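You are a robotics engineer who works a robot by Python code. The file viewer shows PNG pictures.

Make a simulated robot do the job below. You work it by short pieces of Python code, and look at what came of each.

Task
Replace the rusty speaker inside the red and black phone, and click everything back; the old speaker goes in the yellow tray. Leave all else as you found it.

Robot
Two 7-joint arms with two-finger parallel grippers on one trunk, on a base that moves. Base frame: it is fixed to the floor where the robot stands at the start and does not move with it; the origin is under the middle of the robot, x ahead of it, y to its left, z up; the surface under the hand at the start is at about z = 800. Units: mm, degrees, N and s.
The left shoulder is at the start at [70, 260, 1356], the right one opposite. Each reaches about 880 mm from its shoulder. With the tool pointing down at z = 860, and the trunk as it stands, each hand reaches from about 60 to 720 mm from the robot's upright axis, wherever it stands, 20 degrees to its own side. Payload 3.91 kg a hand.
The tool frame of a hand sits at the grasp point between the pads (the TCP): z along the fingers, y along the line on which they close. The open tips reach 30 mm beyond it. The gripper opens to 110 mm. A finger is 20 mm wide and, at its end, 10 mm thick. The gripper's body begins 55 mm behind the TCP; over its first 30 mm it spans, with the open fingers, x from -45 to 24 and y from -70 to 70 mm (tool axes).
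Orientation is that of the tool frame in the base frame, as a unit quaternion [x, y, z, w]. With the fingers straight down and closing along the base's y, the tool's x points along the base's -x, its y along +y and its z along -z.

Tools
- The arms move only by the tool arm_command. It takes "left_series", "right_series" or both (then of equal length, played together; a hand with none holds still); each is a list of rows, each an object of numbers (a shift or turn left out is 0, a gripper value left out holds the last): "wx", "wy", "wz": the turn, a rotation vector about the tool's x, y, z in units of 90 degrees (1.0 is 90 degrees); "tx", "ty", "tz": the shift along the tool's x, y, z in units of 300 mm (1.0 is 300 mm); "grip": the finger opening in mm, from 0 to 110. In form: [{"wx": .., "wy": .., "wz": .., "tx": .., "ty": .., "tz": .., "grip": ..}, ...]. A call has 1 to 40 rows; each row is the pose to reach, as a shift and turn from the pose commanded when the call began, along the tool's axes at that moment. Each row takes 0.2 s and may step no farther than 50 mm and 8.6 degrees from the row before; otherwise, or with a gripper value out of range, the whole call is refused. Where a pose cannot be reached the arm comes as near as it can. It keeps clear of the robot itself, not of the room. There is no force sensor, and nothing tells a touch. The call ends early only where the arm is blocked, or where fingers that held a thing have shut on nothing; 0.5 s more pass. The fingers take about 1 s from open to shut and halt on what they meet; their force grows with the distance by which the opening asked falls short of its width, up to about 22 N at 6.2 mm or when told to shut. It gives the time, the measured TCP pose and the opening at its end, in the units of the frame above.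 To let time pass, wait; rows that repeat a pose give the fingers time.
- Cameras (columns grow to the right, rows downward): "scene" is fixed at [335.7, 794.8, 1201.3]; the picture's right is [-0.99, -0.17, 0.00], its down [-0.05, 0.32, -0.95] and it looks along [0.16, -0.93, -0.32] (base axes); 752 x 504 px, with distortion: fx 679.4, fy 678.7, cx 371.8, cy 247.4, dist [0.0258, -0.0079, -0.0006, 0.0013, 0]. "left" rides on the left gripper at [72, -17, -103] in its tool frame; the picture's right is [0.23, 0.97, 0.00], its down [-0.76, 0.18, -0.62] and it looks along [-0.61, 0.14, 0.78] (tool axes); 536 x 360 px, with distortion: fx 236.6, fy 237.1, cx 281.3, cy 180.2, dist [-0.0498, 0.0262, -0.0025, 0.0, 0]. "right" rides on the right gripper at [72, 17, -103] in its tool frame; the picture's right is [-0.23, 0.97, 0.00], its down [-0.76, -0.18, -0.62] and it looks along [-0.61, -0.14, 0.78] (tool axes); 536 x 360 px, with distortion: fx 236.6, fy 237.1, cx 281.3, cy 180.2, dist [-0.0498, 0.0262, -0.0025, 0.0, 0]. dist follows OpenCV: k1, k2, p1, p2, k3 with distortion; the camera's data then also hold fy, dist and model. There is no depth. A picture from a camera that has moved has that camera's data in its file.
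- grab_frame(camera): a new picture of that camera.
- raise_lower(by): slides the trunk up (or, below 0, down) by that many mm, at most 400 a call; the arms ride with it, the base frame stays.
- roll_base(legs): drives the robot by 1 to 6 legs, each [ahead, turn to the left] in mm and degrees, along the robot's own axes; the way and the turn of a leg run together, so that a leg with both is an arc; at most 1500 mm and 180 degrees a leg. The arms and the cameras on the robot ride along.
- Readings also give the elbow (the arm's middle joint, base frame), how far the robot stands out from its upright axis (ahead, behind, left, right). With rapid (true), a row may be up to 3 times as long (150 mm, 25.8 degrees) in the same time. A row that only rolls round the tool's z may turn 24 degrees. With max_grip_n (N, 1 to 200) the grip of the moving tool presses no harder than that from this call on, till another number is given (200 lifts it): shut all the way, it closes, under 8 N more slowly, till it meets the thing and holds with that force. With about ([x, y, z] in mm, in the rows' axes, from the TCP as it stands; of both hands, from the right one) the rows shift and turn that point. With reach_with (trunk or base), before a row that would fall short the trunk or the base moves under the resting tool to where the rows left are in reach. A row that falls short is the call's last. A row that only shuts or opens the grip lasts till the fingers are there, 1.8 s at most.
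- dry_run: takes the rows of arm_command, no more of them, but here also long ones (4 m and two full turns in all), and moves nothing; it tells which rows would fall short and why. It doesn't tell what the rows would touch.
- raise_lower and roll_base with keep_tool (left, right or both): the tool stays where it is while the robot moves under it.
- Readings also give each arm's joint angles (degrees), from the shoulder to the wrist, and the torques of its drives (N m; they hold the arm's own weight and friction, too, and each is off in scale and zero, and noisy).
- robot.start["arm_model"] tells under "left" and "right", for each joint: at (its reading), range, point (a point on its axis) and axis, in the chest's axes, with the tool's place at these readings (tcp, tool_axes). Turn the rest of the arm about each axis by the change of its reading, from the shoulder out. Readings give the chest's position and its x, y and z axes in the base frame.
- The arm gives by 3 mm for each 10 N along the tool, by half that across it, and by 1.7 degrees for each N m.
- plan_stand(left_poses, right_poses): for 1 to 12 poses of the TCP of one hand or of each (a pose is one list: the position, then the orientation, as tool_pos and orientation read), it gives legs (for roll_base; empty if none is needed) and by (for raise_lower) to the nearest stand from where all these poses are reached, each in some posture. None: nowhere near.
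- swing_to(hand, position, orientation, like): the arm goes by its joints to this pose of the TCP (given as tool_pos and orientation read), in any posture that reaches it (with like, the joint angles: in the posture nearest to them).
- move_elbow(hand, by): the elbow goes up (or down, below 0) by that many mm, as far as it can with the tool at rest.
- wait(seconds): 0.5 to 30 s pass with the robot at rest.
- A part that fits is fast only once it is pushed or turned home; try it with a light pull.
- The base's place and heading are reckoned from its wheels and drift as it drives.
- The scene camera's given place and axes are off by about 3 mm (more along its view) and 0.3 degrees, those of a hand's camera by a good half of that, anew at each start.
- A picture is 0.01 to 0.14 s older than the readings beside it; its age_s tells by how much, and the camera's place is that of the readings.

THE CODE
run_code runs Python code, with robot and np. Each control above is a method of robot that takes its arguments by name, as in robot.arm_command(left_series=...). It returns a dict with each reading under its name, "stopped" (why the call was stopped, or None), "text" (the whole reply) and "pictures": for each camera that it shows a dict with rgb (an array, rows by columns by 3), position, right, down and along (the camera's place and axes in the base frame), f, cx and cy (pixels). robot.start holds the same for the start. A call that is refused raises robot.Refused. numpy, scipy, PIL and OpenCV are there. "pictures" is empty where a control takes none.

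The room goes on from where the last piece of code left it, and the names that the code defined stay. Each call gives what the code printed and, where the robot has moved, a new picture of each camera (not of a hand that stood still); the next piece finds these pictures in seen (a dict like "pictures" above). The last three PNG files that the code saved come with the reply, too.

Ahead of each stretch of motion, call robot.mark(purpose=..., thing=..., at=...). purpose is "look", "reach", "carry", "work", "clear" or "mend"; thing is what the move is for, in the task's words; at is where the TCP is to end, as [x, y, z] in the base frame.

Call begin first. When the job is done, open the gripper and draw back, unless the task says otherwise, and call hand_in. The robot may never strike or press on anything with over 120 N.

Request:
begin()

```text
The code runs in /workdir/runs/start0.
time_s: 0.0
left_tool_pos: [513.7, 370.3, 977.8]
left_orientation: [-0.001, 1.0, 0.0, 0.0]
left_finger_gap: 109.9
left_joint angles: [73.9, 47.6, -86.2, 91.3, -82.0, -10.9, 132.6]
left_joint torques: [15.93, 3.25, 8.21, 2.64, 0.12, -0.1, -0.28]
left_elbow: [339.5, 516.2, 1281.6]
right_tool_pos: [524.9, -57.4, 939.0]
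right_orientation: [0.0, 1.0, 0.0, 0.001]
right_finger_gap: 109.9
right_joint angles: [24.9, -11.8, -19.2, 86.2, -5.3, -113.6, 27.1]
right_joint torques: [12.2, -7.88, -0.2, 7.85, -0.03, 0.09, -0.03]
right_elbow: [251.7, -175.6, 1034.4]
trunk travel left (down, up): [-866.0, 74.0]
robot x, y, heading: [-4.9, 0.5, -0.0]
stands out: [583.0, 284.0, 591.0, 327.0]
chest position: [1.0, 0.3, 1355.8]
chest axes: [[1.0, 0.0, -0.0002], [0.0, 1.0, -0.0002], [0.0002, 0.0002, 1.0]]
at 0 s; pictures: scene, right, left
```

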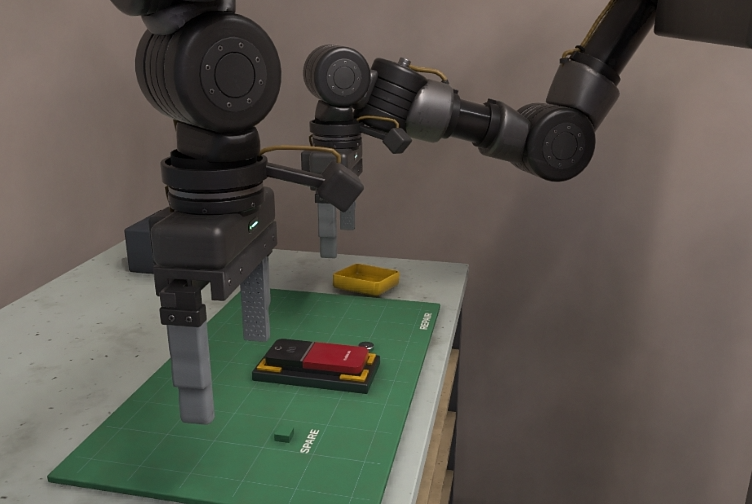

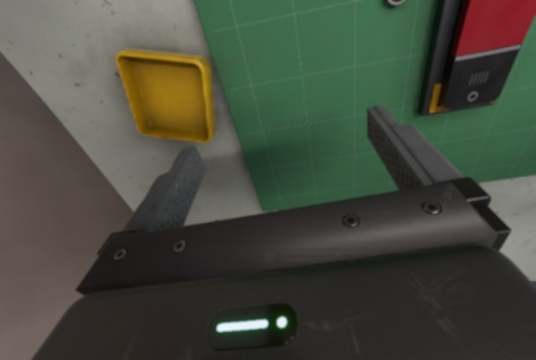

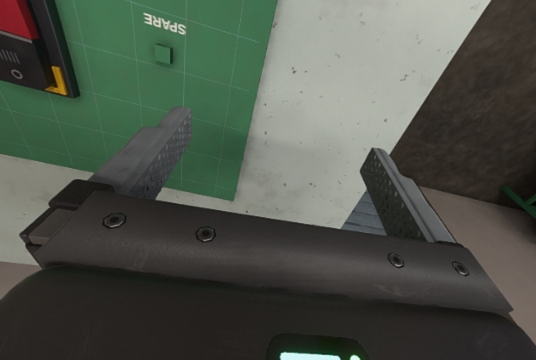

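```python
import cv2, json
from PIL import Image
print(robot.start.keys())
P=robot.start['pictures']
for k,v in P.items():
    print(k,{a:(b if a!='rgb' else b.shape) for a,b in v.items()})
def crop(p,x0,y0,x1,y1,s,name):
    im=Image.fromarray(p['rgb'] if isinstance(p,dict) else p).crop((x0,y0,x1,y1)).resize((int((x1-x0)*s),int((y1-y0)*s)),Image.BICUBIC); im.save(name)
crop(P['scene'],230,310,410,410,7,'a.png')
crop(P['scene'],240,400,360,480,8,'b.png')
crop(P['right'],360,0,536,130,6,'c.png')
print(robot.start['arm_model'])
```

```text
dict_keys(['stopped', 'text', 'time_s', 'left_tool_pos', 'left_orientation', 'left_finger_gap', 'left_joint angles', 'left_joint torques', 'left_elbow', 'right_tool_pos', 'right_orientation', 'right_finger_gap', 'right_joint angles', 'right_joint torques', 'right_elbow', 'trunk travel left (down, up)', 'robot x, y, heading', 'stands out', 'chest position', 'chest axes', 'pictures', 'arm_model'])
scene {'position': array([ 335.7,  794.8, 1201.3]), 'right': array([-0.9862, -0.1656,  0.    ]), 'down': array([-0.0538,  0.3203, -0.9458]), 'along': array([ 0.1566, -0.9327, -0.3247]), 'f': 679.4, 'cx': 371.8, 'cy': 247.4, 'fy': 678.7, 'dist': array([ 0.0258, -0.0079, -0.0006,  0.0013,  0.    ]), 'model': 'radial', 'age_s': 0.084, 'rgb': (504, 752, 3)}
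right {'position': array([ 450.9,  -39.9, 1043.2]), 'right': array([ 2.282e-01,  9.736e-01, -5.000e-04]), 'down': array([ 0.7614, -0.1782,  0.6233]), 'along': array([ 0.6067, -0.1427, -0.782 ]), 'f': 236.6, 'cx': 281.3, 'cy': 180.2, 'fy': 237.1, 'dist': array([-0.0498,  0.0262, -0.0025,  0.    ,  0.    ]), 'model': 'radial', 'age_s': 0.056, 'rgb': (360, 536, 3)}
left {'position': array([ 441.8,  351.9, 1079.6]), 'right': array([-2.268e-01,  9.739e-01, -7.000e-04]), 'down': array([0.7621, 0.178 , 0.6225]), 'along': array([ 0.6065,  0.1407, -0.7826]), 'f': 236.6, 'cx': 281.3, 'cy': 180.2, 'fy': 237.1, 'dist': array([-0.0498,  0.0262, -0.0025,  0.    ,  0.    ]), 'model': 'radial', 'age_s': 0.044, 'rgb': (360, 536, 3)}
{'left': {'at': [73.91, 47.59, -86.21, 91.29, -82.04, -10.95, 132.59], 'range': [[-66.0, 170.0], [-23.0, 147.0], [-147.0, 147.0], [2.0, 144.0], [-84.0, 84.0], [-115.0, 115.0], [-172.0, 172.0]], 'point': [[69.8, 187.5, 0.1], [69.8, 259.9, 0.1], [143.3, 343.7, -21.1], [337.5, 518.4, -74.9], [523.2, 380.8, -112.4], [513.2, 370.0, -188.5], [513.2, 370.1, -243.5]], 'axis': [[0.0, -1.0, -0.0002], [0.277, -0.0002, 0.9609], [-0.6481, -0.7383, 0.1867], [-0.2294, -0.0444, -0.9723], [-0.6643, -0.723, 0.1898], [-0.7363, 0.6766, 0.0003], [0.0002, -0.0003, 1.0]], 'slides': [False, False, False, False, False, False, False], 'tcp': [513.2, 370.1, -378.5], 'tool_axes': [[-1.0, -0.0002, 0.0002], [-0.0002, 1.0, 0.0003], [-0.0002, 0.0003, -1.0]]}, 'right': {'at': [24.87, -11.8, -19.17, 86.21, -5.27, -113.59, 27.13], 'range': [[-66.0, 170.0], [-23.0, 147.0], [-147.0, 147.0], [2.0, 144.0], [-84.0, 84.0], [-115.0, 115.0], [-172.0, 172.0]], 'point': [[69.8, -188.0, 0.0], [69.8, -260.4, 0.0], [116.5, -237.2, -100.8], [251.3, -173.0, -321.8], [460.5, -89.8, -257.7], [523.8, -57.4, -226.6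], [523.8, -57.4, -281.6]], 'axis': [[0.0, -1.0, -0.0002], [-0.9072, 0.0001, -0.4207], [0.4118, 0.2047, -0.888], [0.3791, -0.9246, -0.0373], [0.3562, 0.183, -0.9163], [0.456, -0.89, -0.0005], [0.0, 0.0005, -1.0]], 'slides': [False, False, False, False, False, False, False], 'tcp': [523.8, -57.3, -416.6], 'tool_axes': [[-1.0, 0.0, 0.0], [0.0, 1.0, 0.0005], [0.0, 0.0005, -1.0]]}}
at 0 s; pictures: a.png, b.png, c.png
```

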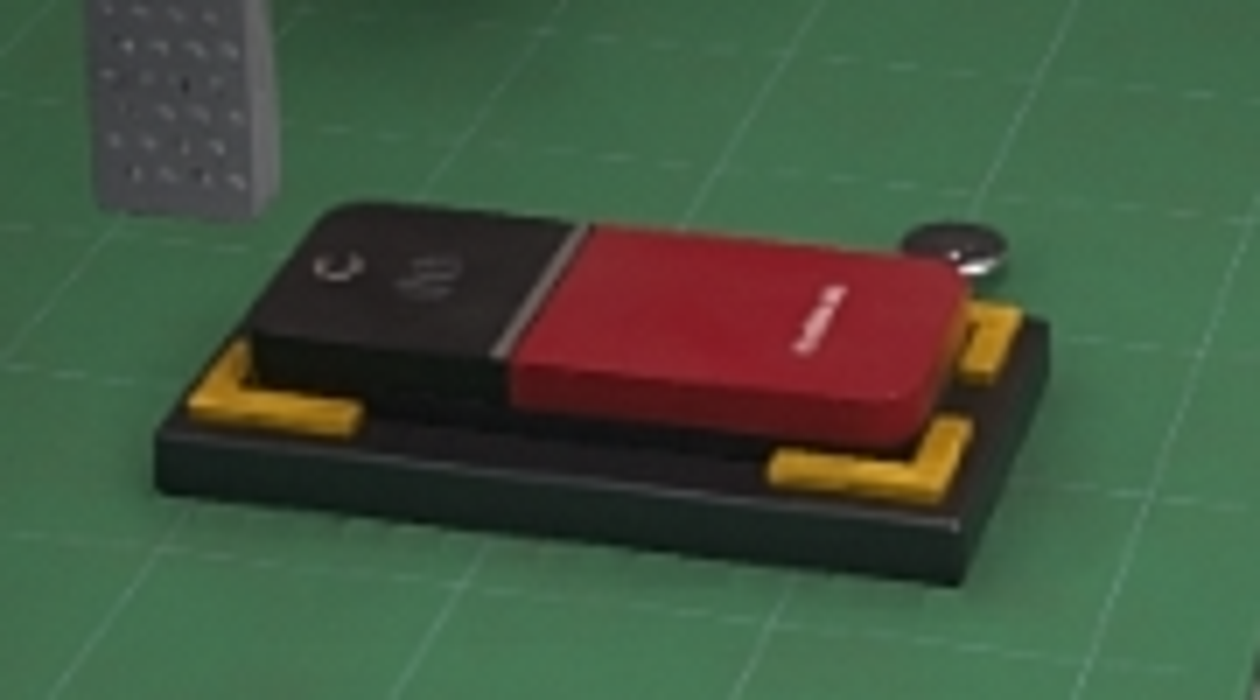

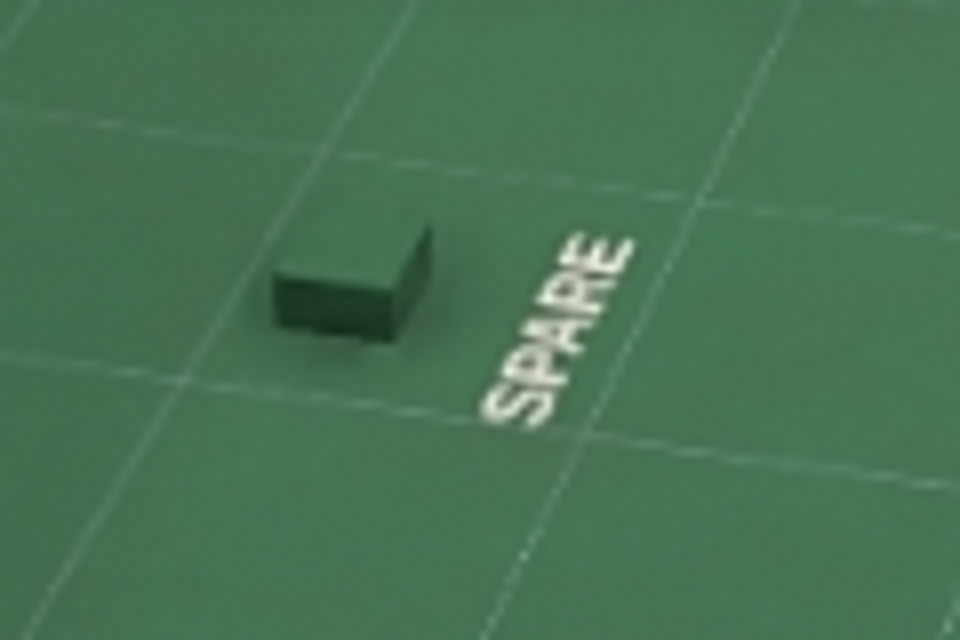

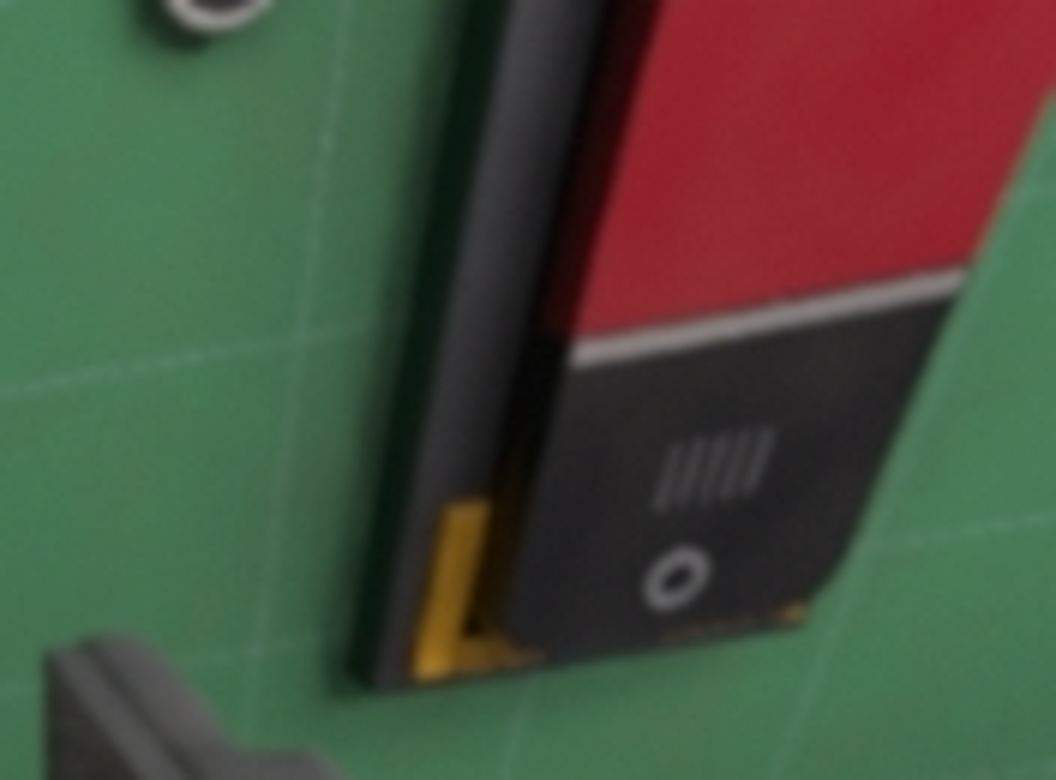

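```python
from scipy.spatial.transform import Rotation as Rot
def K(p): return np.array([[p['f'],0,p['cx']],[0,p['fy'],p['cy']],[0,0,1.]])
def RR(p):
    M=np.array([p['right'],p['down'],p['along']]).T
    u,s,vt=np.linalg.svd(M); return u@vt
def ray(p,u,v):
    n=cv2.undistortPointsIter(np.array([[[u,v]]],float),K(p),np.array(p['dist']),None,None,(3,50,1e-9))[0,0]
    d=RR(p)@np.array([n[0],n[1],1]); return np.array(p['position']),d/np.linalg.norm(d)
def onz(p,u,v,z):
    o,d=ray(p,u,v); return o+d*(z-o[2])/d[2]
def proj(p,X):
    X=np.atleast_2d(np.array(X,float)); c=(X-p['position'])@RR(p)
    return cv2.projectPoints(c,np.zeros(3),np.zeros(3),K(p),np.array(p['dist']))[0][:,0]
def tri(*obs):
    A=np.zeros((3,3));b=np.zeros(3)
    rs=[ray(*o) for o in obs]
    for o,d in rs:
        M=np.eye(3)-np.outer(d,d);A+=M;b+=M@o
    X=np.linalg.solve(A,b)
    return X.round(1),[round(float(np.linalg.norm(np.cross(X-o,d))),1) for o,d in rs]
np.set_printoptions(suppress=True,precision=2)
S0,R0,L0=P['scene'],P['right'],P['left']
def c2(x0,y0,s): return lambda a,b:(x0+(a+.5)/s-.5,y0+(b+.5)/s-.5)
a=c2(230,310,7);c=c2(360,0,6)
print('lens',tri((S0,*a(339,266)),(R0,*c(678,578))))
print('stripe -y',tri((S0,*a(582,227)),(R0,*c(572,355))))
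print('stripe +y',tri((S0,*a(500,355)),(R0,*c(965,278))))
crop(L0,0,0,200,130,6,'a.png')
crop(S0,320,250,420,310,8,'b.png')
crop(R0,90,30,240,160,6,'c.png')
```

```text
lens (array([560.4, 111.8, 833.2]), [0.9, 0.9])
stripe -y (array([524.4,  89.7, 832.5]), [0.9, 0.9])
stripe +y (array([526.2, 137. , 833.4]), [0.6, 0.6])
at 0 s; pictures: a.png, b.png, c.png
```

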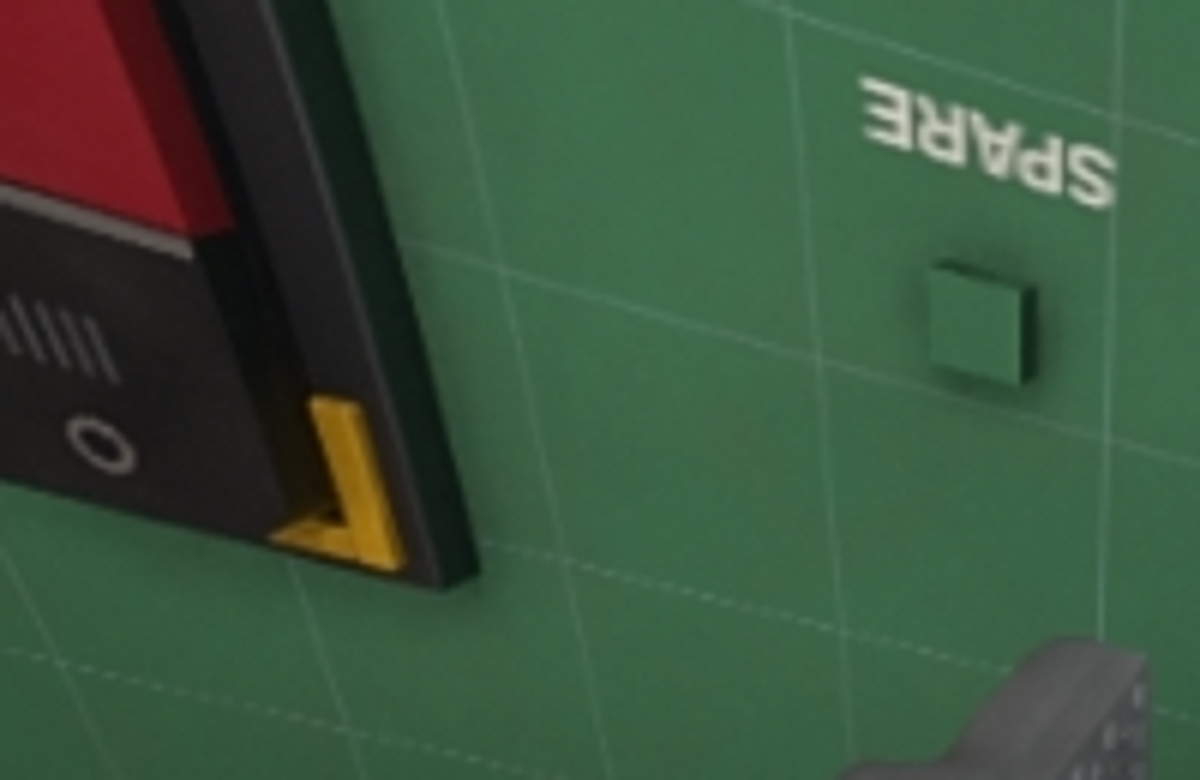

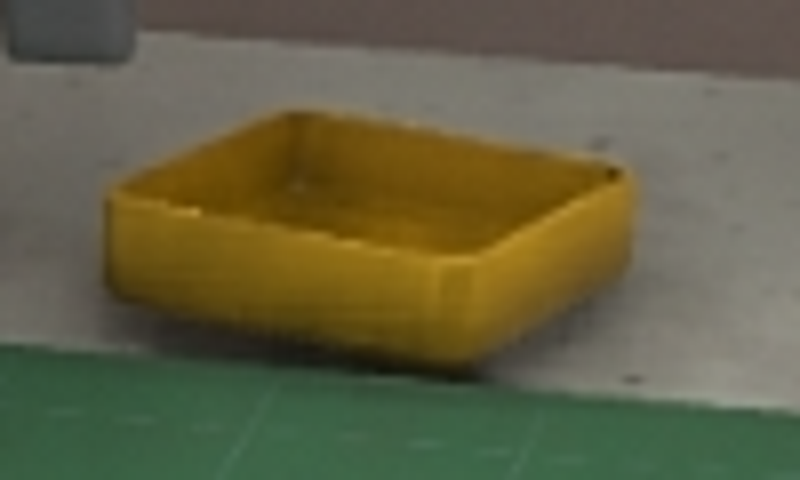

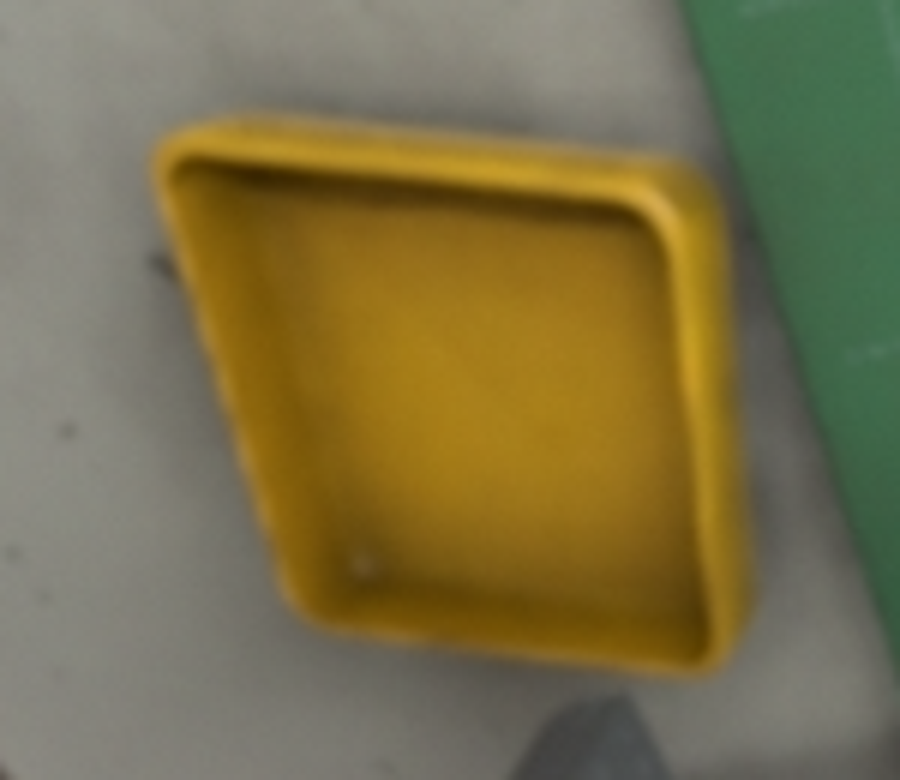

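```python
def ortho(p,z,x0,x1,y0,y1,s,name=None,grid=10):
    # top view: up = +x, left = +y
    W=int((y1-y0)*s);H=int((x1-x0)*s)
    ys=y1-(np.arange(W)+.5)/s; xs=x1-(np.arange(H)+.5)/s
    Y,X=np.meshgrid(ys,xs)
    uv=proj(p,np.c_[X.ravel(),Y.ravel(),np.full(X.size,z)]).reshape(H,W,2).astype(np.float32)
    im=cv2.remap(p['rgb'],uv[...,0],uv[...,1],cv2.INTER_CUBIC)
    im=(255*(im/255.)**0.7).astype(np.uint8)
    if grid:
        ov=im.copy()
        for x in range(int(np.ceil(x0/grid)*grid),int(x1)+1,grid):
            r=int((x1-x)*s); cv2.line(ov,(0,r),(W,r),(255,255,255),1); 
        for y in range(int(np.ceil(y0/grid)*grid),int(y1)+1,grid):
            r=int((y1-y)*s); cv2.line(ov,(r,0),(r,H),(255,255,255),1)
        im=cv2.addWeighted(im,.8,ov,.2,0)
        for x in range(int(np.ceil(x0/grid)*grid),int(x1)+1,grid):
            cv2.putText(im,str(x),(2,int((x1-x)*s)+4),0,.4,(255,255,0),1)
        for y in range(int(np.ceil(y0/grid)*grid),int(y1)+1,grid):
            cv2.putText(im,str(y),(int((y1-y)*s)-10,12),0,.4,(255,255,0),1)
    if name: Image.fromarray(im).save(name)
    return im
l=c2(0,0,6); b=c2(240,400,8)
print('lens',tri((S0,*a(339,266)),(R0,*c(678,578)),(L0,*l(101,446))))
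print('red corner top',tri((S0,*a(511,361)),(L0,*l(190,236))))
print('red corner bot',tri((S0,*a(511,405)),(L0,*l(235,230))))
print('holder corner top',tri((S0,*a(156,429)),(L0,*l(442,588))))
print('holder corner bot',tri((S0,*a(158,490)),(L0,*l(480,573))))
print('ped',tri((S0,*b(274,273)),(L0,*l(1020,387))),tri((S0,*b(393,288)),(L0,*l(1022,289))),tri((S0,*b(394,343)),(L0,*l(1037,285))))
print('grid',tri((S0,*b(188,380)),(L0,*l(1108,440))),tri((S0,*b(322,152)),(L0,*l(819,358))))
ims=[ortho(p,833,430,600,50,170,4) for p in (S0,R0,L0)]
Image.fromarray(np.hstack(ims)).save('a.png')
ortho(S0,802,330,750,-260,420,1.6,'b.png',50)
```

```text
lens (array([560.8, 111.3, 833.8]), [0.6, 1.6, 1.4])
red corner top (array([525.6, 135.7, 831.9]), [0.3, 0.3])
red corner bot (array([525.8, 135.7, 823.9]), [0.1, 0.1])
holder corner top (array([582.4, 144.6, 819.2]), [0.1, 0.1])
holder corner bot (array([583.5, 143.4, 807.4]), [0.2, 0.2])
ped (array([523.7, 251.2, 814.7]), [0.0, 0.0]) (array([508. , 252.6, 815.2]), [0.3, 0.3]) (array([508.6, 252.1, 807.1]), [0.0, 0.0])
grid (array([531.2, 263.8, 807.4]), [0.4, 0.4]) (array([529.3, 213.4, 806.8]), [0.2, 0.2])
at 0 s; pictures: a.png, b.png
```

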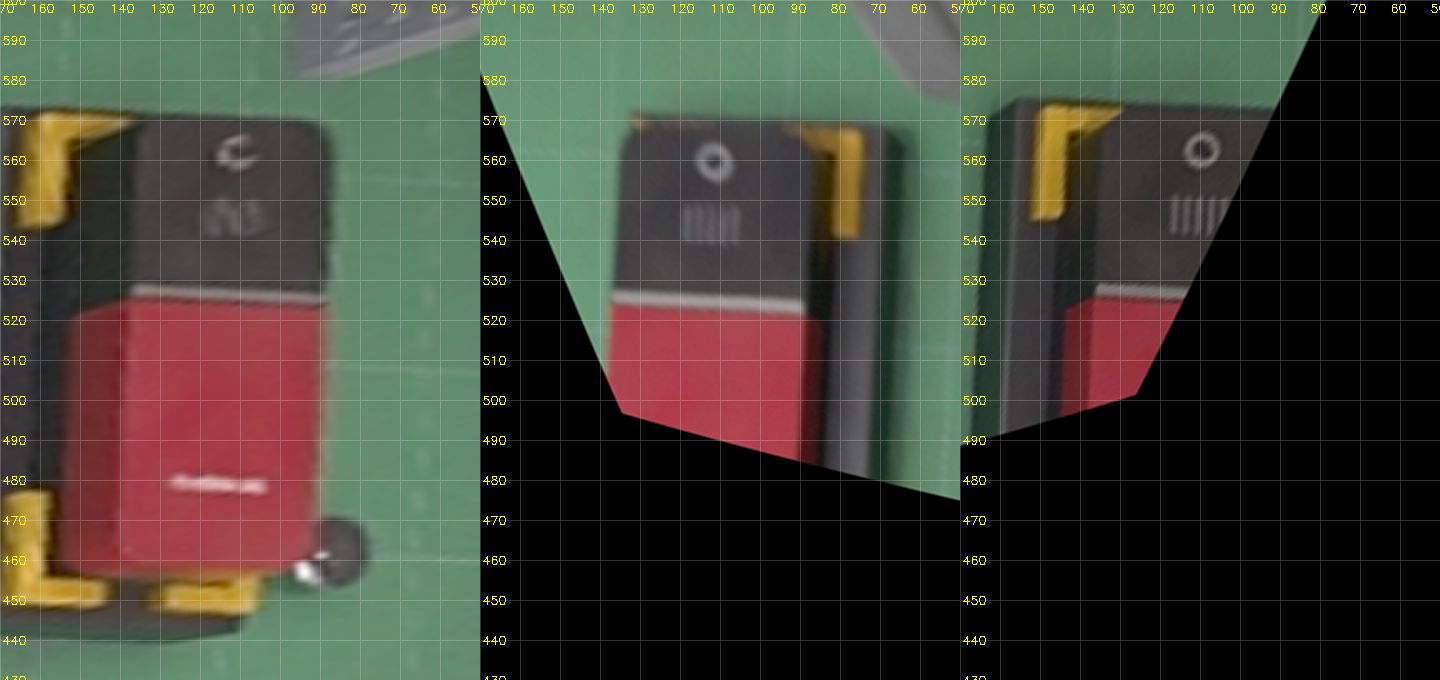

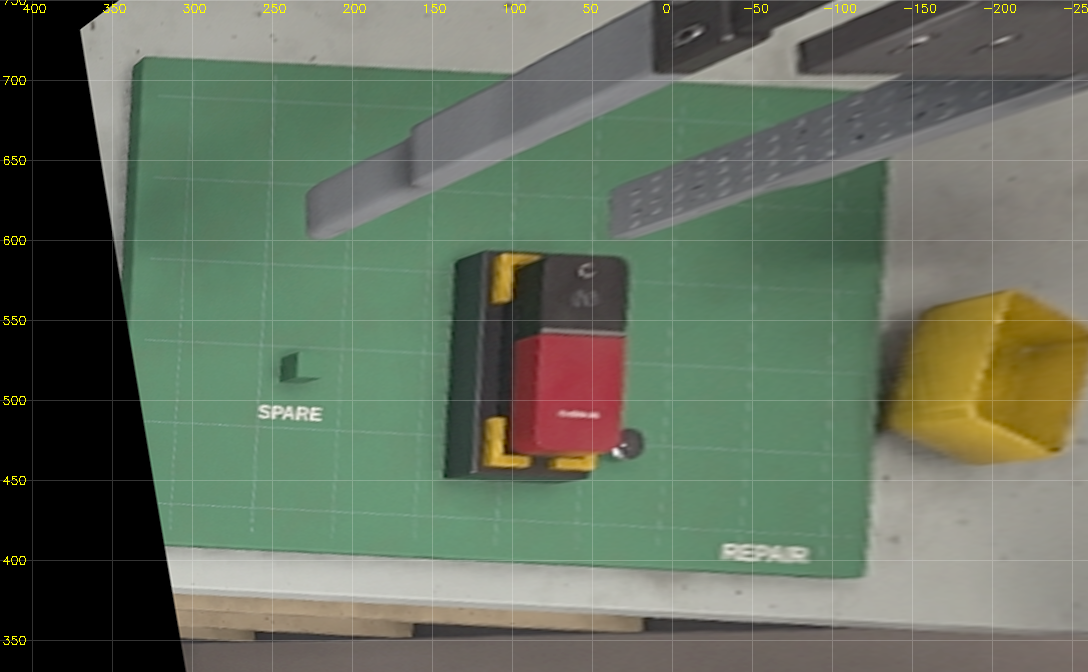

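```python
RD=Rot.from_quat([0,1,0,0])
def ori(yaw=0,pitch=0,roll=0):
    return Rot.from_euler('z',yaw,degrees=True)*Rot.from_euler('y',pitch,degrees=True)*Rot.from_euler('x',roll,degrees=True)*RD
last=robot.start
cmd={h:[np.array(last[h+'_tool_pos'],float),Rot.from_quat(last[h+'_orientation'])] for h in('left','right')}
gr={'left':110.,'right':110.}
def row(h,p,R,g=None):
    p0,R0_=cmd[h]
    t=R0_.inv().apply(np.array(p)-p0)/300; w=(R0_.inv()*R).as_rotvec(degrees=True)/90
    d=dict(tx=float(t[0]),ty=float(t[1]),tz=float(t[2]),wx=float(w[0]),wy=float(w[1]),wz=float(w[2]))
    if g is not None: d['grip']=float(g)
    return d
def curve(pts,rad=25):
    pts=[np.array(p,float) for p in pts]; out=[pts[0]]
    for i in range(1,len(pts)-1):
        A,B,C=pts[i-1],pts[i],pts[i+1]
        la,lc=np.linalg.norm(A-B),np.linalg.norm(C-B)
        p=B+(A-B)/la*min(rad,la/2); q=B+(C-B)/lc*min(rad,lc/2)
        for t in np.linspace(0,1,12): out.append((1-t)**2*p+2*t*(1-t)*B+t*t*q)
    out.append(pts[-1]); out=np.array(out)
    s=np.r_[0,np.cumsum(np.linalg.norm(np.diff(out,axis=0),axis=1))]
    return out,s
def plan(h,pts,R=None,g=None,v=36,n=None,rad=25,rwin=(0,1)):
    p0,Ra=cmd[h]; R=Ra if R is None else R
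    if np.ndim(pts)==1: pts=[pts]
    out,s=curve([p0]+list(pts),rad); rv=(Ra.inv()*R).as_rotvec()
    ang=np.degrees(np.linalg.norm(rv))
    if n is None: n=int(max(2,np.ceil(max(s[-1]*1.5/v,ang*1.5/7.5/(rwin[1]-rwin[0])))))
    rows=[]
    for i in range(1,n+1):
        t=i/n; u=3*t*t-2*t**3
        p=np.array([np.interp(u*s[-1],s,out[:,k]) for k in range(3)])
        ur=np.clip((u-rwin[0])/(rwin[1]-rwin[0]),0,1)
        rows.append(row(h,p,Ra*Rot.from_rotvec(rv*ur),g))
    return rows,[np.array(pts[-1],float),R]
def eul(q):
    e=(Rot.from_quat(q)*RD.inv()).as_euler('ZYX',degrees=True); return e.round(2)
def show(r,hs):
    print('t',r['time_s'],'stopped',r['stopped'])
    for h in hs: print(h,r[h+'_tool_pos'],'cmd',cmd[h][0].round(1),'ypr',eul(r[h+'_orientation']),'gap',r[h+'_finger_gap'],'\n  q',r[h+'_joint angles'],'\n  tau',r[h+'_joint torques'])
log=[]
def go(h,pts,R=None,g=None,v=36,n=None,rad=25,rwin=(0,1),**kw):
    global last
    rows,end=plan(h,pts,R,g,v,n,rad,rwin)
    r=robot.arm_command(**{h+'_series':rows},**kw); last=r; log.append(r)
    cmd[h]=end
    show(r,[h])
    if r['stopped']: print(r['text'])
    return r
def grip(h,g,**kw):
    global last
    r=robot.arm_command(**{h+'_series':[dict(grip=float(g))]},**kw); last=r; log.append(r); show(r,[h]); return r
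rows,_=plan('left',[[513,200,935],[513,113,905]],ori(-3),72,rad=60)
rows.append(row('left',[513,113,855],ori(-3)))
print(robot.dry_run(left_series=rows)['text'])
rows=[row('right',[545,111,900],ori(-3)),row('right',[545,111,852],ori(-3)),row('right',[510,-150,880],ori(-3)),row('right',[475,45,838],ori(-3))]
print(robot.dry_run(right_series=rows)['text'])
print(tri((S0,*a(955,243)),(R0,*c(218,-15))))
```

```text
every row is in reach
right hand would fall short: row 1, 2, 3, 4 (row 1: the arm would meet the robot's body; short by 131.0 mm and 3.0 degrees; another posture of the arm reaches the last pose; with reach_with the robot looks for a place from which the rows are in reach)
(array([470.8,  46.4, 812.9]), [2.1, 2.1])
at 0 s; pictures: scene
```

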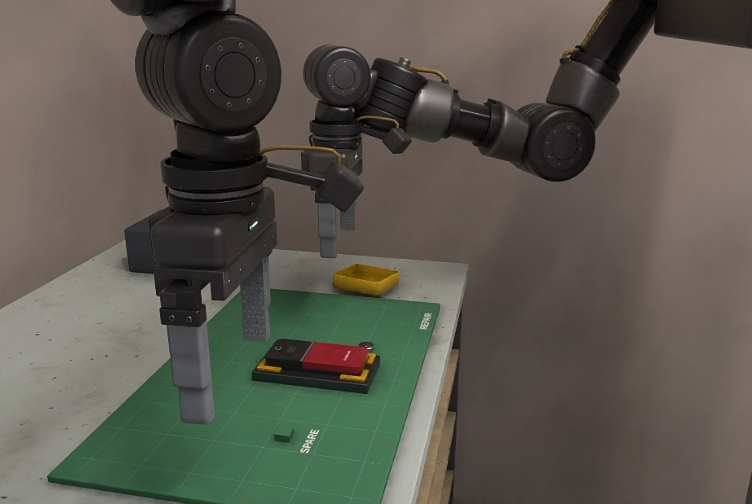

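```python
for p in ([545,111,900],[472,46,900],[472,46,840],[525,-10,900],[500,-165,880]):
    for yaw in (-3,30,60,87):
        print(p,yaw,robot.dry_run(right_series=[row('right',p,ori(yaw))])['text'][:170])
print(robot.dry_run(left_series=[row('left',[545,111,900],ori(-3)),row('left',[545,111,850],ori(-3)),row('left',[472,100,900],ori(-3))])['text'])
q=list(ori(-3).as_quat())
print(robot.plan_stand(left_poses=[[513,113,852]+q],right_poses=[[545,111,852]+q,[500,-165,860]+q,[472,46,838]+q]))
```

```text
[545, 111, 900] -3 right hand would fall short: row 1 (row 1: the arm would meet the robot's body; short by 131.0 mm and 3.0 degrees; the last pose is in reach with the trunk moved by -200.
[545, 111, 900] 30 right hand would fall short: row 1 (row 1: the arm would meet the robot's body; short by 152.0 mm and 27.0 degrees; the last pose is in reach with the trunk moved by -200
[545, 111, 900] 60 right hand would fall short: row 1 (row 1: the arm would meet the robot's body; short by 155.0 mm and 53.0 degrees; the last pose is in reach with the trunk moved by -200
[545, 111, 900] 87 right hand would fall short: row 1 (row 1: the arm would meet the robot's body; short by 163.0 mm and 81.0 degrees; the last pose is in reach with the trunk moved by -200
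[472, 46, 900] -3 right hand would fall short: row 1 (row 1: the arm would meet the robot's body; short by 92.0 mm and 2.0 degrees; another posture of the arm reaches the last pose; with r
[472, 46, 900] 30 right hand would fall short: row 1 (row 1: the arm would meet the robot's body; short by 111.0 mm and 28.0 degrees; another posture of the arm reaches the last pose; with
[472, 46, 900] 60 right hand would fall short: row 1 (row 1: the arm would meet the robot's body; short by 113.0 mm and 55.0 degrees; another posture of the arm reaches the last pose; with
[472, 46, 900] 87 right hand would fall short: row 1 (row 1: the arm would meet the robot's body; short by 115.0 mm and 81.0 degrees; another posture of the arm reaches the last pose; with
[472, 46, 840] -3 right hand would fall short: row 1 (row 1: the arm would meet the robot's body; short by 105.0 mm and 3.0 degrees; another posture of the arm reaches the last pose; with 
[472, 46, 840] 30 right hand would fall short: row 1 (row 1: the arm would meet the robot's body; short by 124.0 mm and 25.0 degrees; another posture of the arm reaches the last pose; with
[472, 46, 840] 60 right hand would fall short: row 1 (row 1: the arm would meet the robot's body; short by 134.0 mm and 52.0 degrees; another posture of the arm reaches the last pose; with
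[472, 46, 840] 87 right hand would fall short: row 1 (row 1: the arm would meet the robot's body; short by 142.0 mm and 81.0 degrees; another posture of the arm reaches the last pose; with
[525, -10, 900] -3 right hand would fall short: row 1 (row 1: the arm would meet the robot's body; short by 20.0 mm and 1.0 degrees; another posture of the arm reaches the last pose; with r
[525, -10, 900] 30 right hand would fall short: row 1 (row 1: the arm would meet the robot's body; short by 49.0 mm and 24.0 degrees; another posture of the arm reaches the last pose; with 
[525, -10, 900] 60 right hand would fall short: row 1 (row 1: the arm would meet the robot's body; short by 55.0 mm and 54.0 degrees; another posture of the arm reaches the last pose; with 
[525, -10, 900] 87 right hand would fall short: row 1 (row 1: the arm would meet the robot's body; short by 58.0 mm and 82.0 degrees; another posture of the arm reaches the last pose; with 
[500, -165, 880] -3 every row is in reach
[500, -165, 880] 30 right hand would fall short: row 1 (row 1: the arm would meet the robot's body; short by 108.0 mm and 26.0 degrees; another posture of the arm reaches the last pose; with
[500, -165, 880] 60 right hand would fall short: row 1 (row 1: the arm would meet the robot's body; short by 115.0 mm and 55.0 degrees; another posture of the arm reaches the last pose; with
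[500, -165, 880] 87 right hand would fall short: row 1 (row 1: the arm would meet the robot's body; short by 118.0 mm and 82.0 degrees; another posture of the arm reaches the last pose; with
every row is in reach
{'stopped': None, 'text': 'legs: [[0.0, 15.0]]\nby: -400.0', 'legs': [[0.0, 15.0]], 'by': -400.0, 'pictures': {}}
at 0 s; pictures: scene
```

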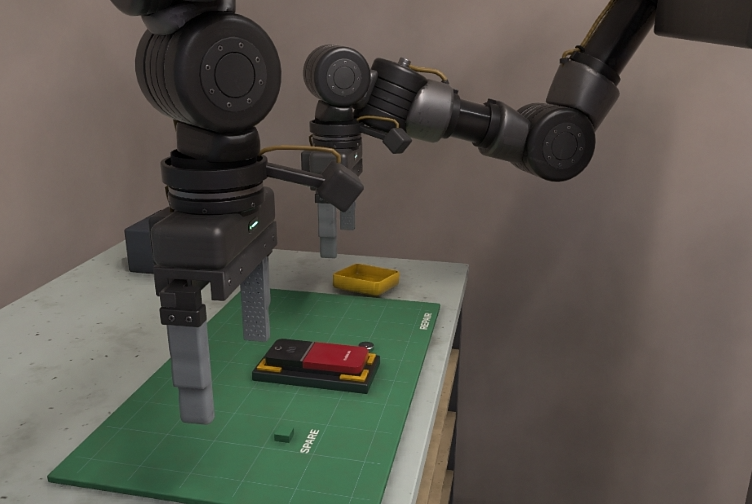

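```python
robot.mark(purpose='reach',thing='back cover of the red and black phone',at=[500,114,885])
r=go('left',[[500,114,925],[500,114,885]],ori(-3),72,rad=60)
p=robot.grab_frame(camera='left')['pictures']['left']; L1=p
print(p['position'])
crop(p,150,0,420,260,4,'a.png')
ortho(p,832,430,600,20,170,6,'b.png')
```

```text
t 3.1 stopped None
left [498.7, 113.8, 884.6] cmd [500. 114. 885.] ypr [-2.75  0.11 -0.12] gap 72.2 
  q [72.8, 13.4, -104.6, 81.8, -69.2, -13.7, 155.2] 
  tau [17.9, 0.04, 7.55, 3.01, 0.15, -0.17, -0.24]
[426.9 100.5 987.5]
at 3 s; pictures: scene, left, a.png, b.png
```

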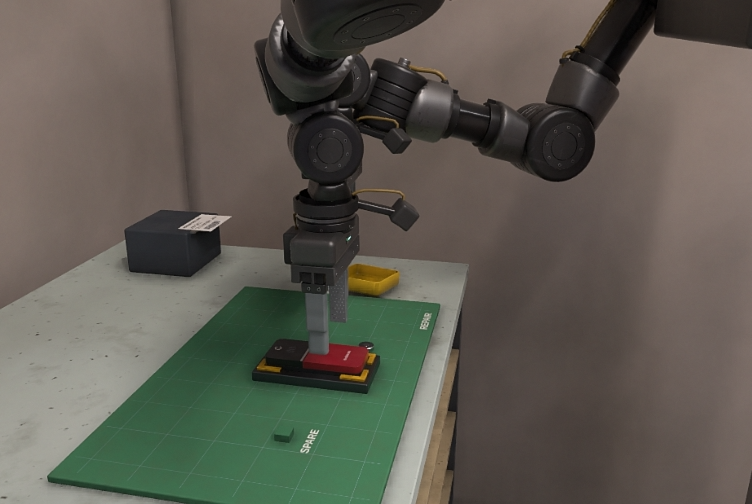

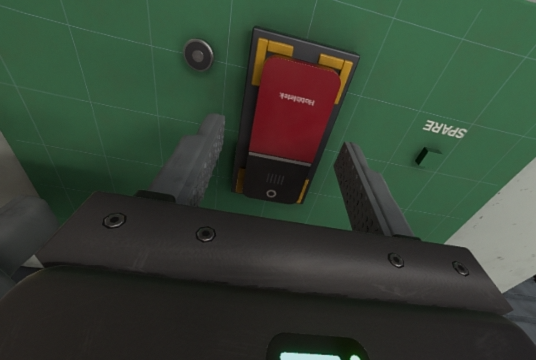

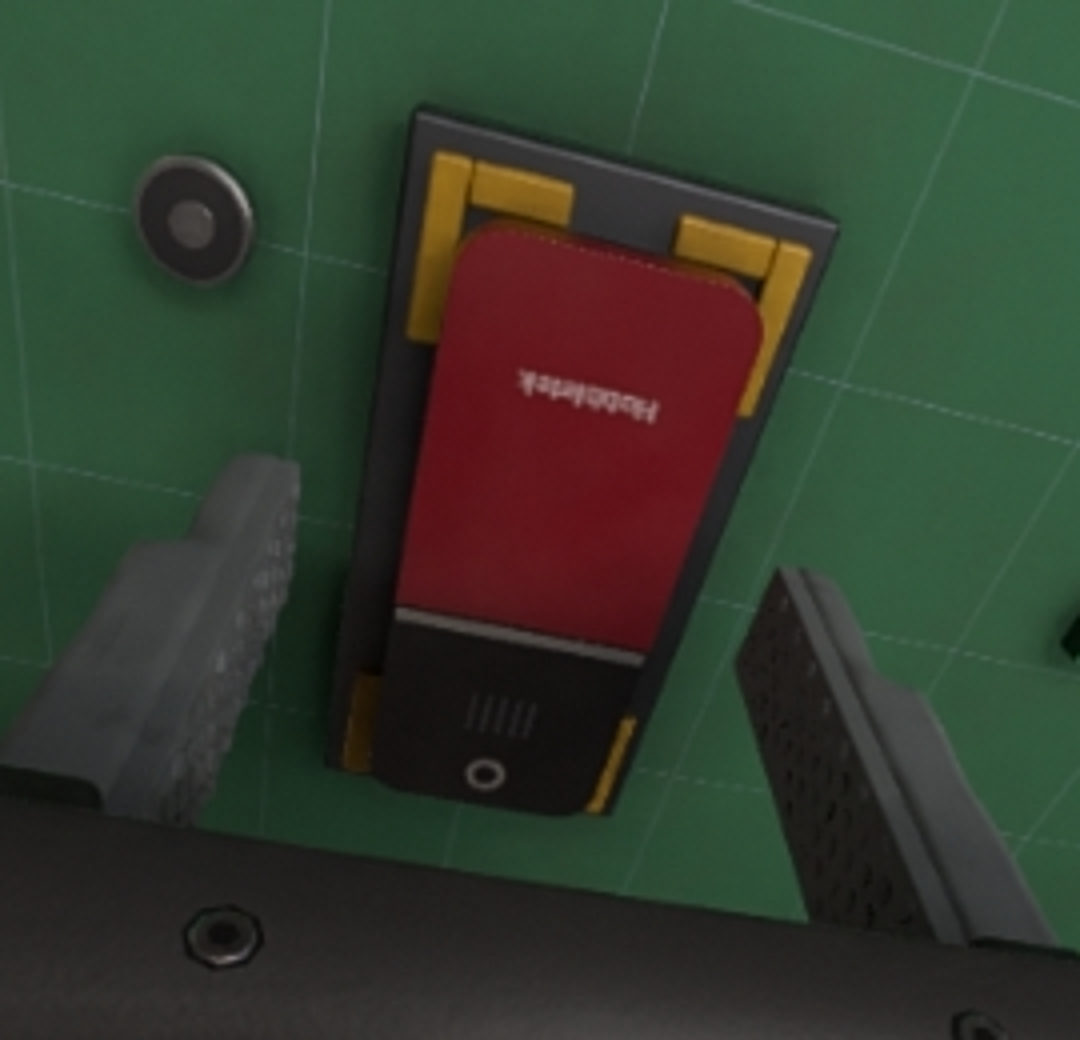

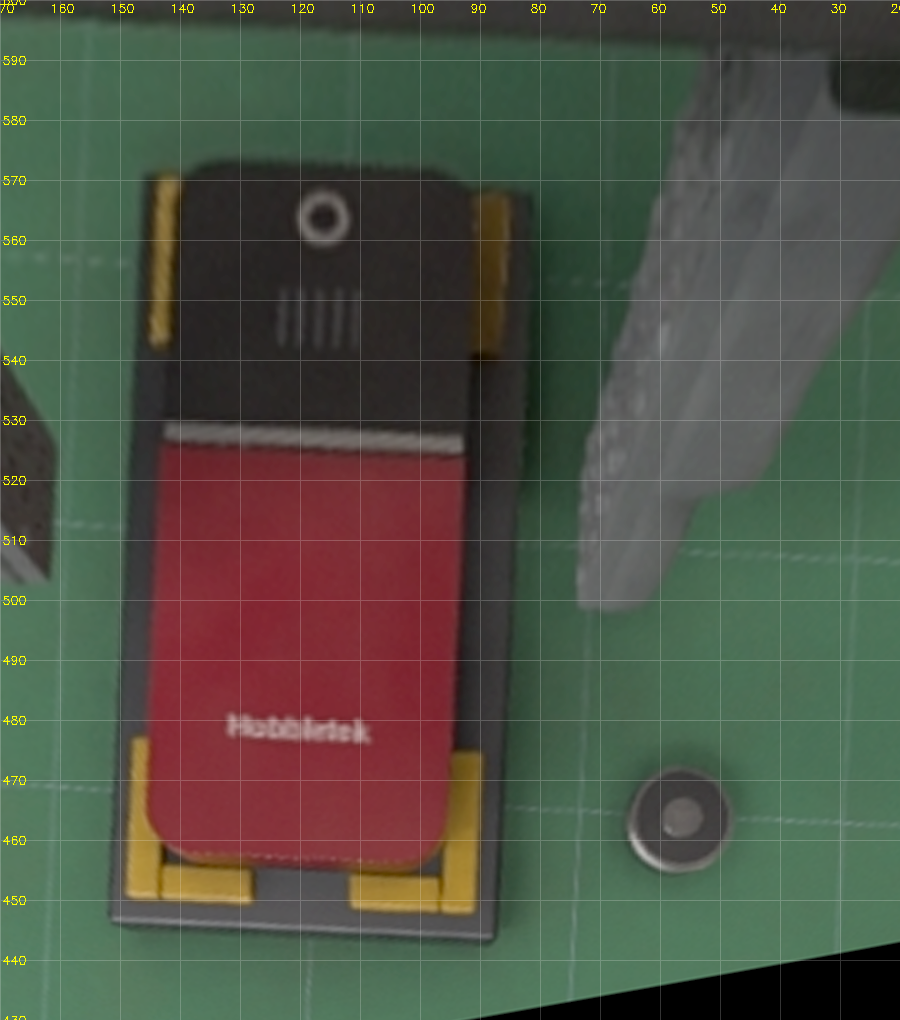

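```python
S1=seen['scene']
crop(S1,165,200,245,245,12,'a.png')
def toolpts(r,h,pts):
    return np.array(r[h+'_tool_pos'])+Rot.from_quat(r[h+'_orientation']).apply(pts)
g=36.1
pts=[[10,g,30],[-10,g,30],[10,g+10,30],[10,-g,30],[-10,-g,30],[10,-g-10,30]]
uv=proj(L1,toolpts(last,'left',pts)); print((uv-[150,0]+.5)*4-.5)
uv=proj(S1,toolpts(last,'left',pts)); print((uv-[280,280]+.5)*8-.5)
crop(S1,280,280,390,400,8,'b.png')
ortho(L1,807,400,700,-100,340,3,'c.png',50)
```

```text
[[765.13 554.23]
 [720.98 656.65]
 [823.69 567.04]
 [303.66 455.27]
 [292.94 572.39]
 [234.92 440.82]]
[[400.51 575.9 ]
 [259.17 561.52]
 [380.37 610.28]
 [532.21 351.17]
 [401.9  339.09]
 [548.74 322.96]]
at 3 s; pictures: a.png, b.png, c.png
```

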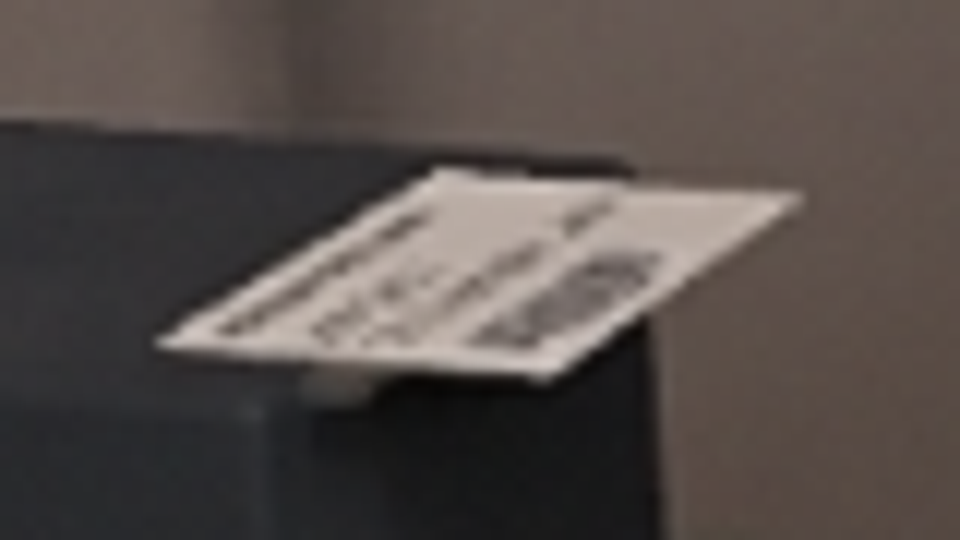

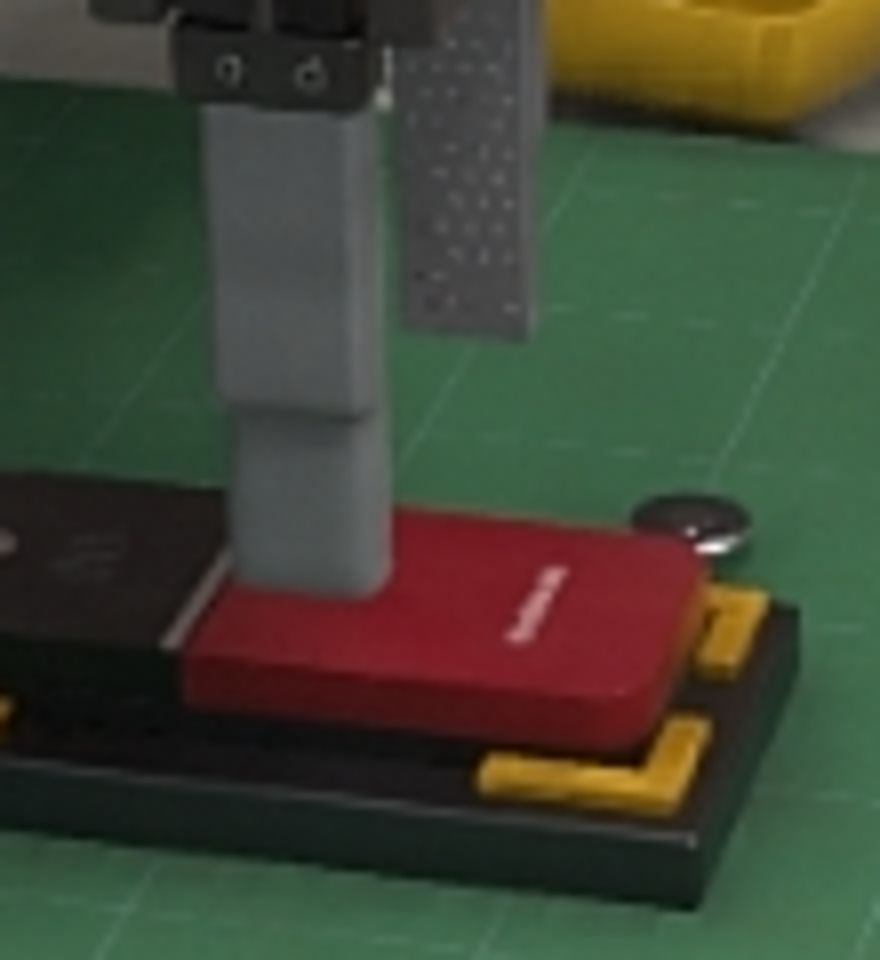

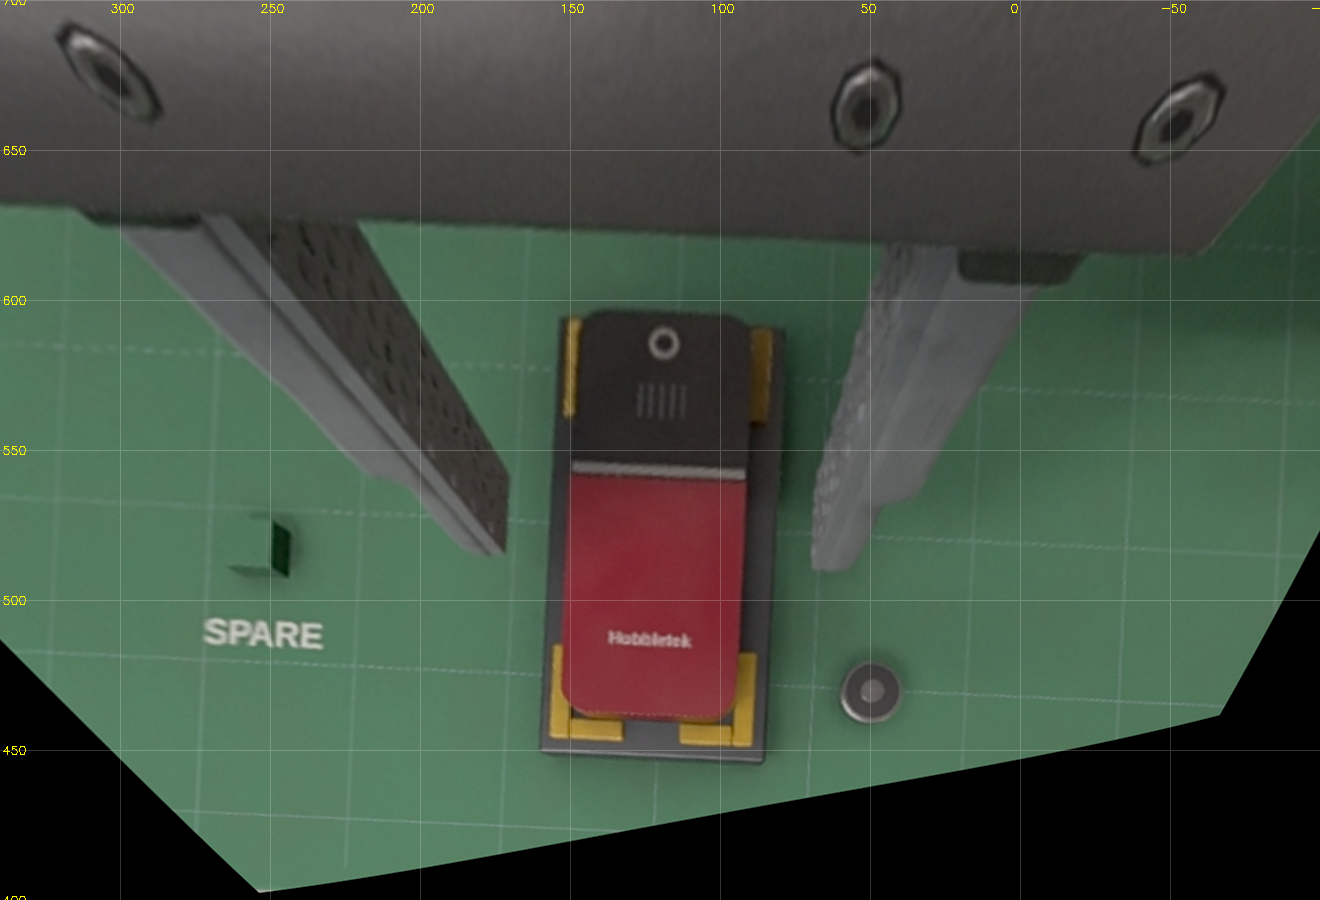

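```python
from scipy.optimize import least_squares
from scipy.ndimage import map_coordinates as mc
def withpose(p,pos,Rm):
    q=dict(p); q['position']=np.array(pos); q['right'],q['down'],q['along']=Rm.T; return q
def pert(p,d):
    return withpose(p,p['position']+d[:3],Rot.from_rotvec(np.radians(d[3:6])).as_matrix()@RR(p))
def matpt(m,i,j):
    c_,s_=np.cos(np.radians(m[3])),np.sin(np.radians(m[3])); i=np.asarray(i,float)*m[4];j=np.asarray(j,float)*m[4]
    i,j=np.broadcast_arrays(i,j)
    return np.stack([m[0]+c_*i-s_*j,m[1]+s_*i+c_*j,m[2]+0*i],-1)
def detect(p,m,w=9):
    im=p['rgb'].astype(float); H,W=im.shape[:2]; lum=im.sum(2)/3
    out=[]
    for ax,ks,ts in ((0,range(-2,4),np.arange(-4.6,4.1,.1)),(1,range(-4,5),np.arange(-2.4,3.2,.1))):
        for k in ks:
            for t in ts:
                if abs(t-round(t))<.15: continue
                f=(lambda a_,b_:matpt(m,a_,b_)) if ax==0 else (lambda a_,b_:matpt(m,b_,a_))
                X=f(k,t); cc=(X-p['position'])@RR(p)
                if cc[2]<20 or np.hypot(cc[0],cc[1])/cc[2]>1.4: continue
                o=np.arange(-w,w+.01,.25)/50; al=np.linspace(-.06,.06,7)
                O,A=np.meshgrid(o,al); uv=proj(p,f(k+O,t+A).reshape(-1,3))
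                if uv[:,0].min()<2 or uv[:,1].min()<2 or uv[:,0].max()>W-3 or uv[:,1].max()>H-3: continue
                rgb=np.stack([mc(im[...,c_],[uv[:,1],uv[:,0]],order=1) for c_ in range(3)],-1)
                if (rgb[:,1]<1.2*rgb[:,0]).any() or rgb[:,1].min()<45: continue
                pr=rgb.mean(1).reshape(O.shape).mean(0); pr=pr-np.polyval(np.polyfit(o,pr,1),o); pr-=np.median(pr)
                i=pr.argmax()
                if pr[i]<3 or i<4 or i>len(o)-5 or -pr.min()>.6*pr[i]: continue
                ww=np.clip(pr-.4*pr[i],0,None)*(abs(o-o[i])<.07); oc=(ww*o).sum()/ww.sum()
                out.append([ax,k,*proj(p,f(k+oc,t))[0]])
    return np.array(out)
def rays(p,uv):
    n=cv2.undistortPointsIter(np.array(uv,float).reshape(-1,1,2),K(p),np.array(p['dist']),None,None,(3,50,1e-9))[:,0]
    return np.c_[n,np.ones(len(n))]
def gres(p,m,D):
    d=rays(p,D[:,2:])@RR(p).T; d/=np.linalg.norm(d,axis=1)[:,None]
    ax=D[:,0]==0
    A=np.where(ax[:,None],matpt(m,D[:,1],0),matpt(m,0,D[:,1]))-p['position']
    B=np.where(ax[:,None],matpt(m,D[:,1],1),matpt(m,1,D[:,1]))-p['position']
    n=np.cross(A,B); n/=np.linalg.norm(n,axis=1)[:,None]
    return (n*d).sum(1)*p['f']
def fitgrid(p,m,w=10,verbose=True):
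    q=p
    for ww in (w,6,6):
        D=detect(q,m,ww)
        s=least_squares(lambda d:np.r_[gres(pert(p,d),m,D)/.3,d[:3]/10,d[3:]/1],np.zeros(6),loss='soft_l1')
        q=pert(p,s.x)
    if verbose: print(len(D),'d',s.x,'res',np.median(abs(gres(q,m,D))).round(3))
    return q,D
m0=np.array([525.5,115,808,-2.3,50])
fits={k:fitgrid(p,m0) for k,p in dict(S0=S0,S1=S1,L0=L0,L1=L1,R0=R0).items()}
```

```text
407 d [-3.47 -2.81  0.88  0.09  0.1   0.5 ] res 0.074
406 d [-3.54 -2.85  1.08  0.11  0.11  0.51] res 0.078
192 d [ 1.37 -1.02 -1.55  0.13  0.23  0.45] res 0.093
236 d [ 3.66 -2.92 -2.21  0.06  0.13  0.35] res 0.074
193 d [ 2.64 -0.47  2.37  0.04 -0.3   0.67] res 0.086
at 3 s; pictures: none, as the robot has not moved
```

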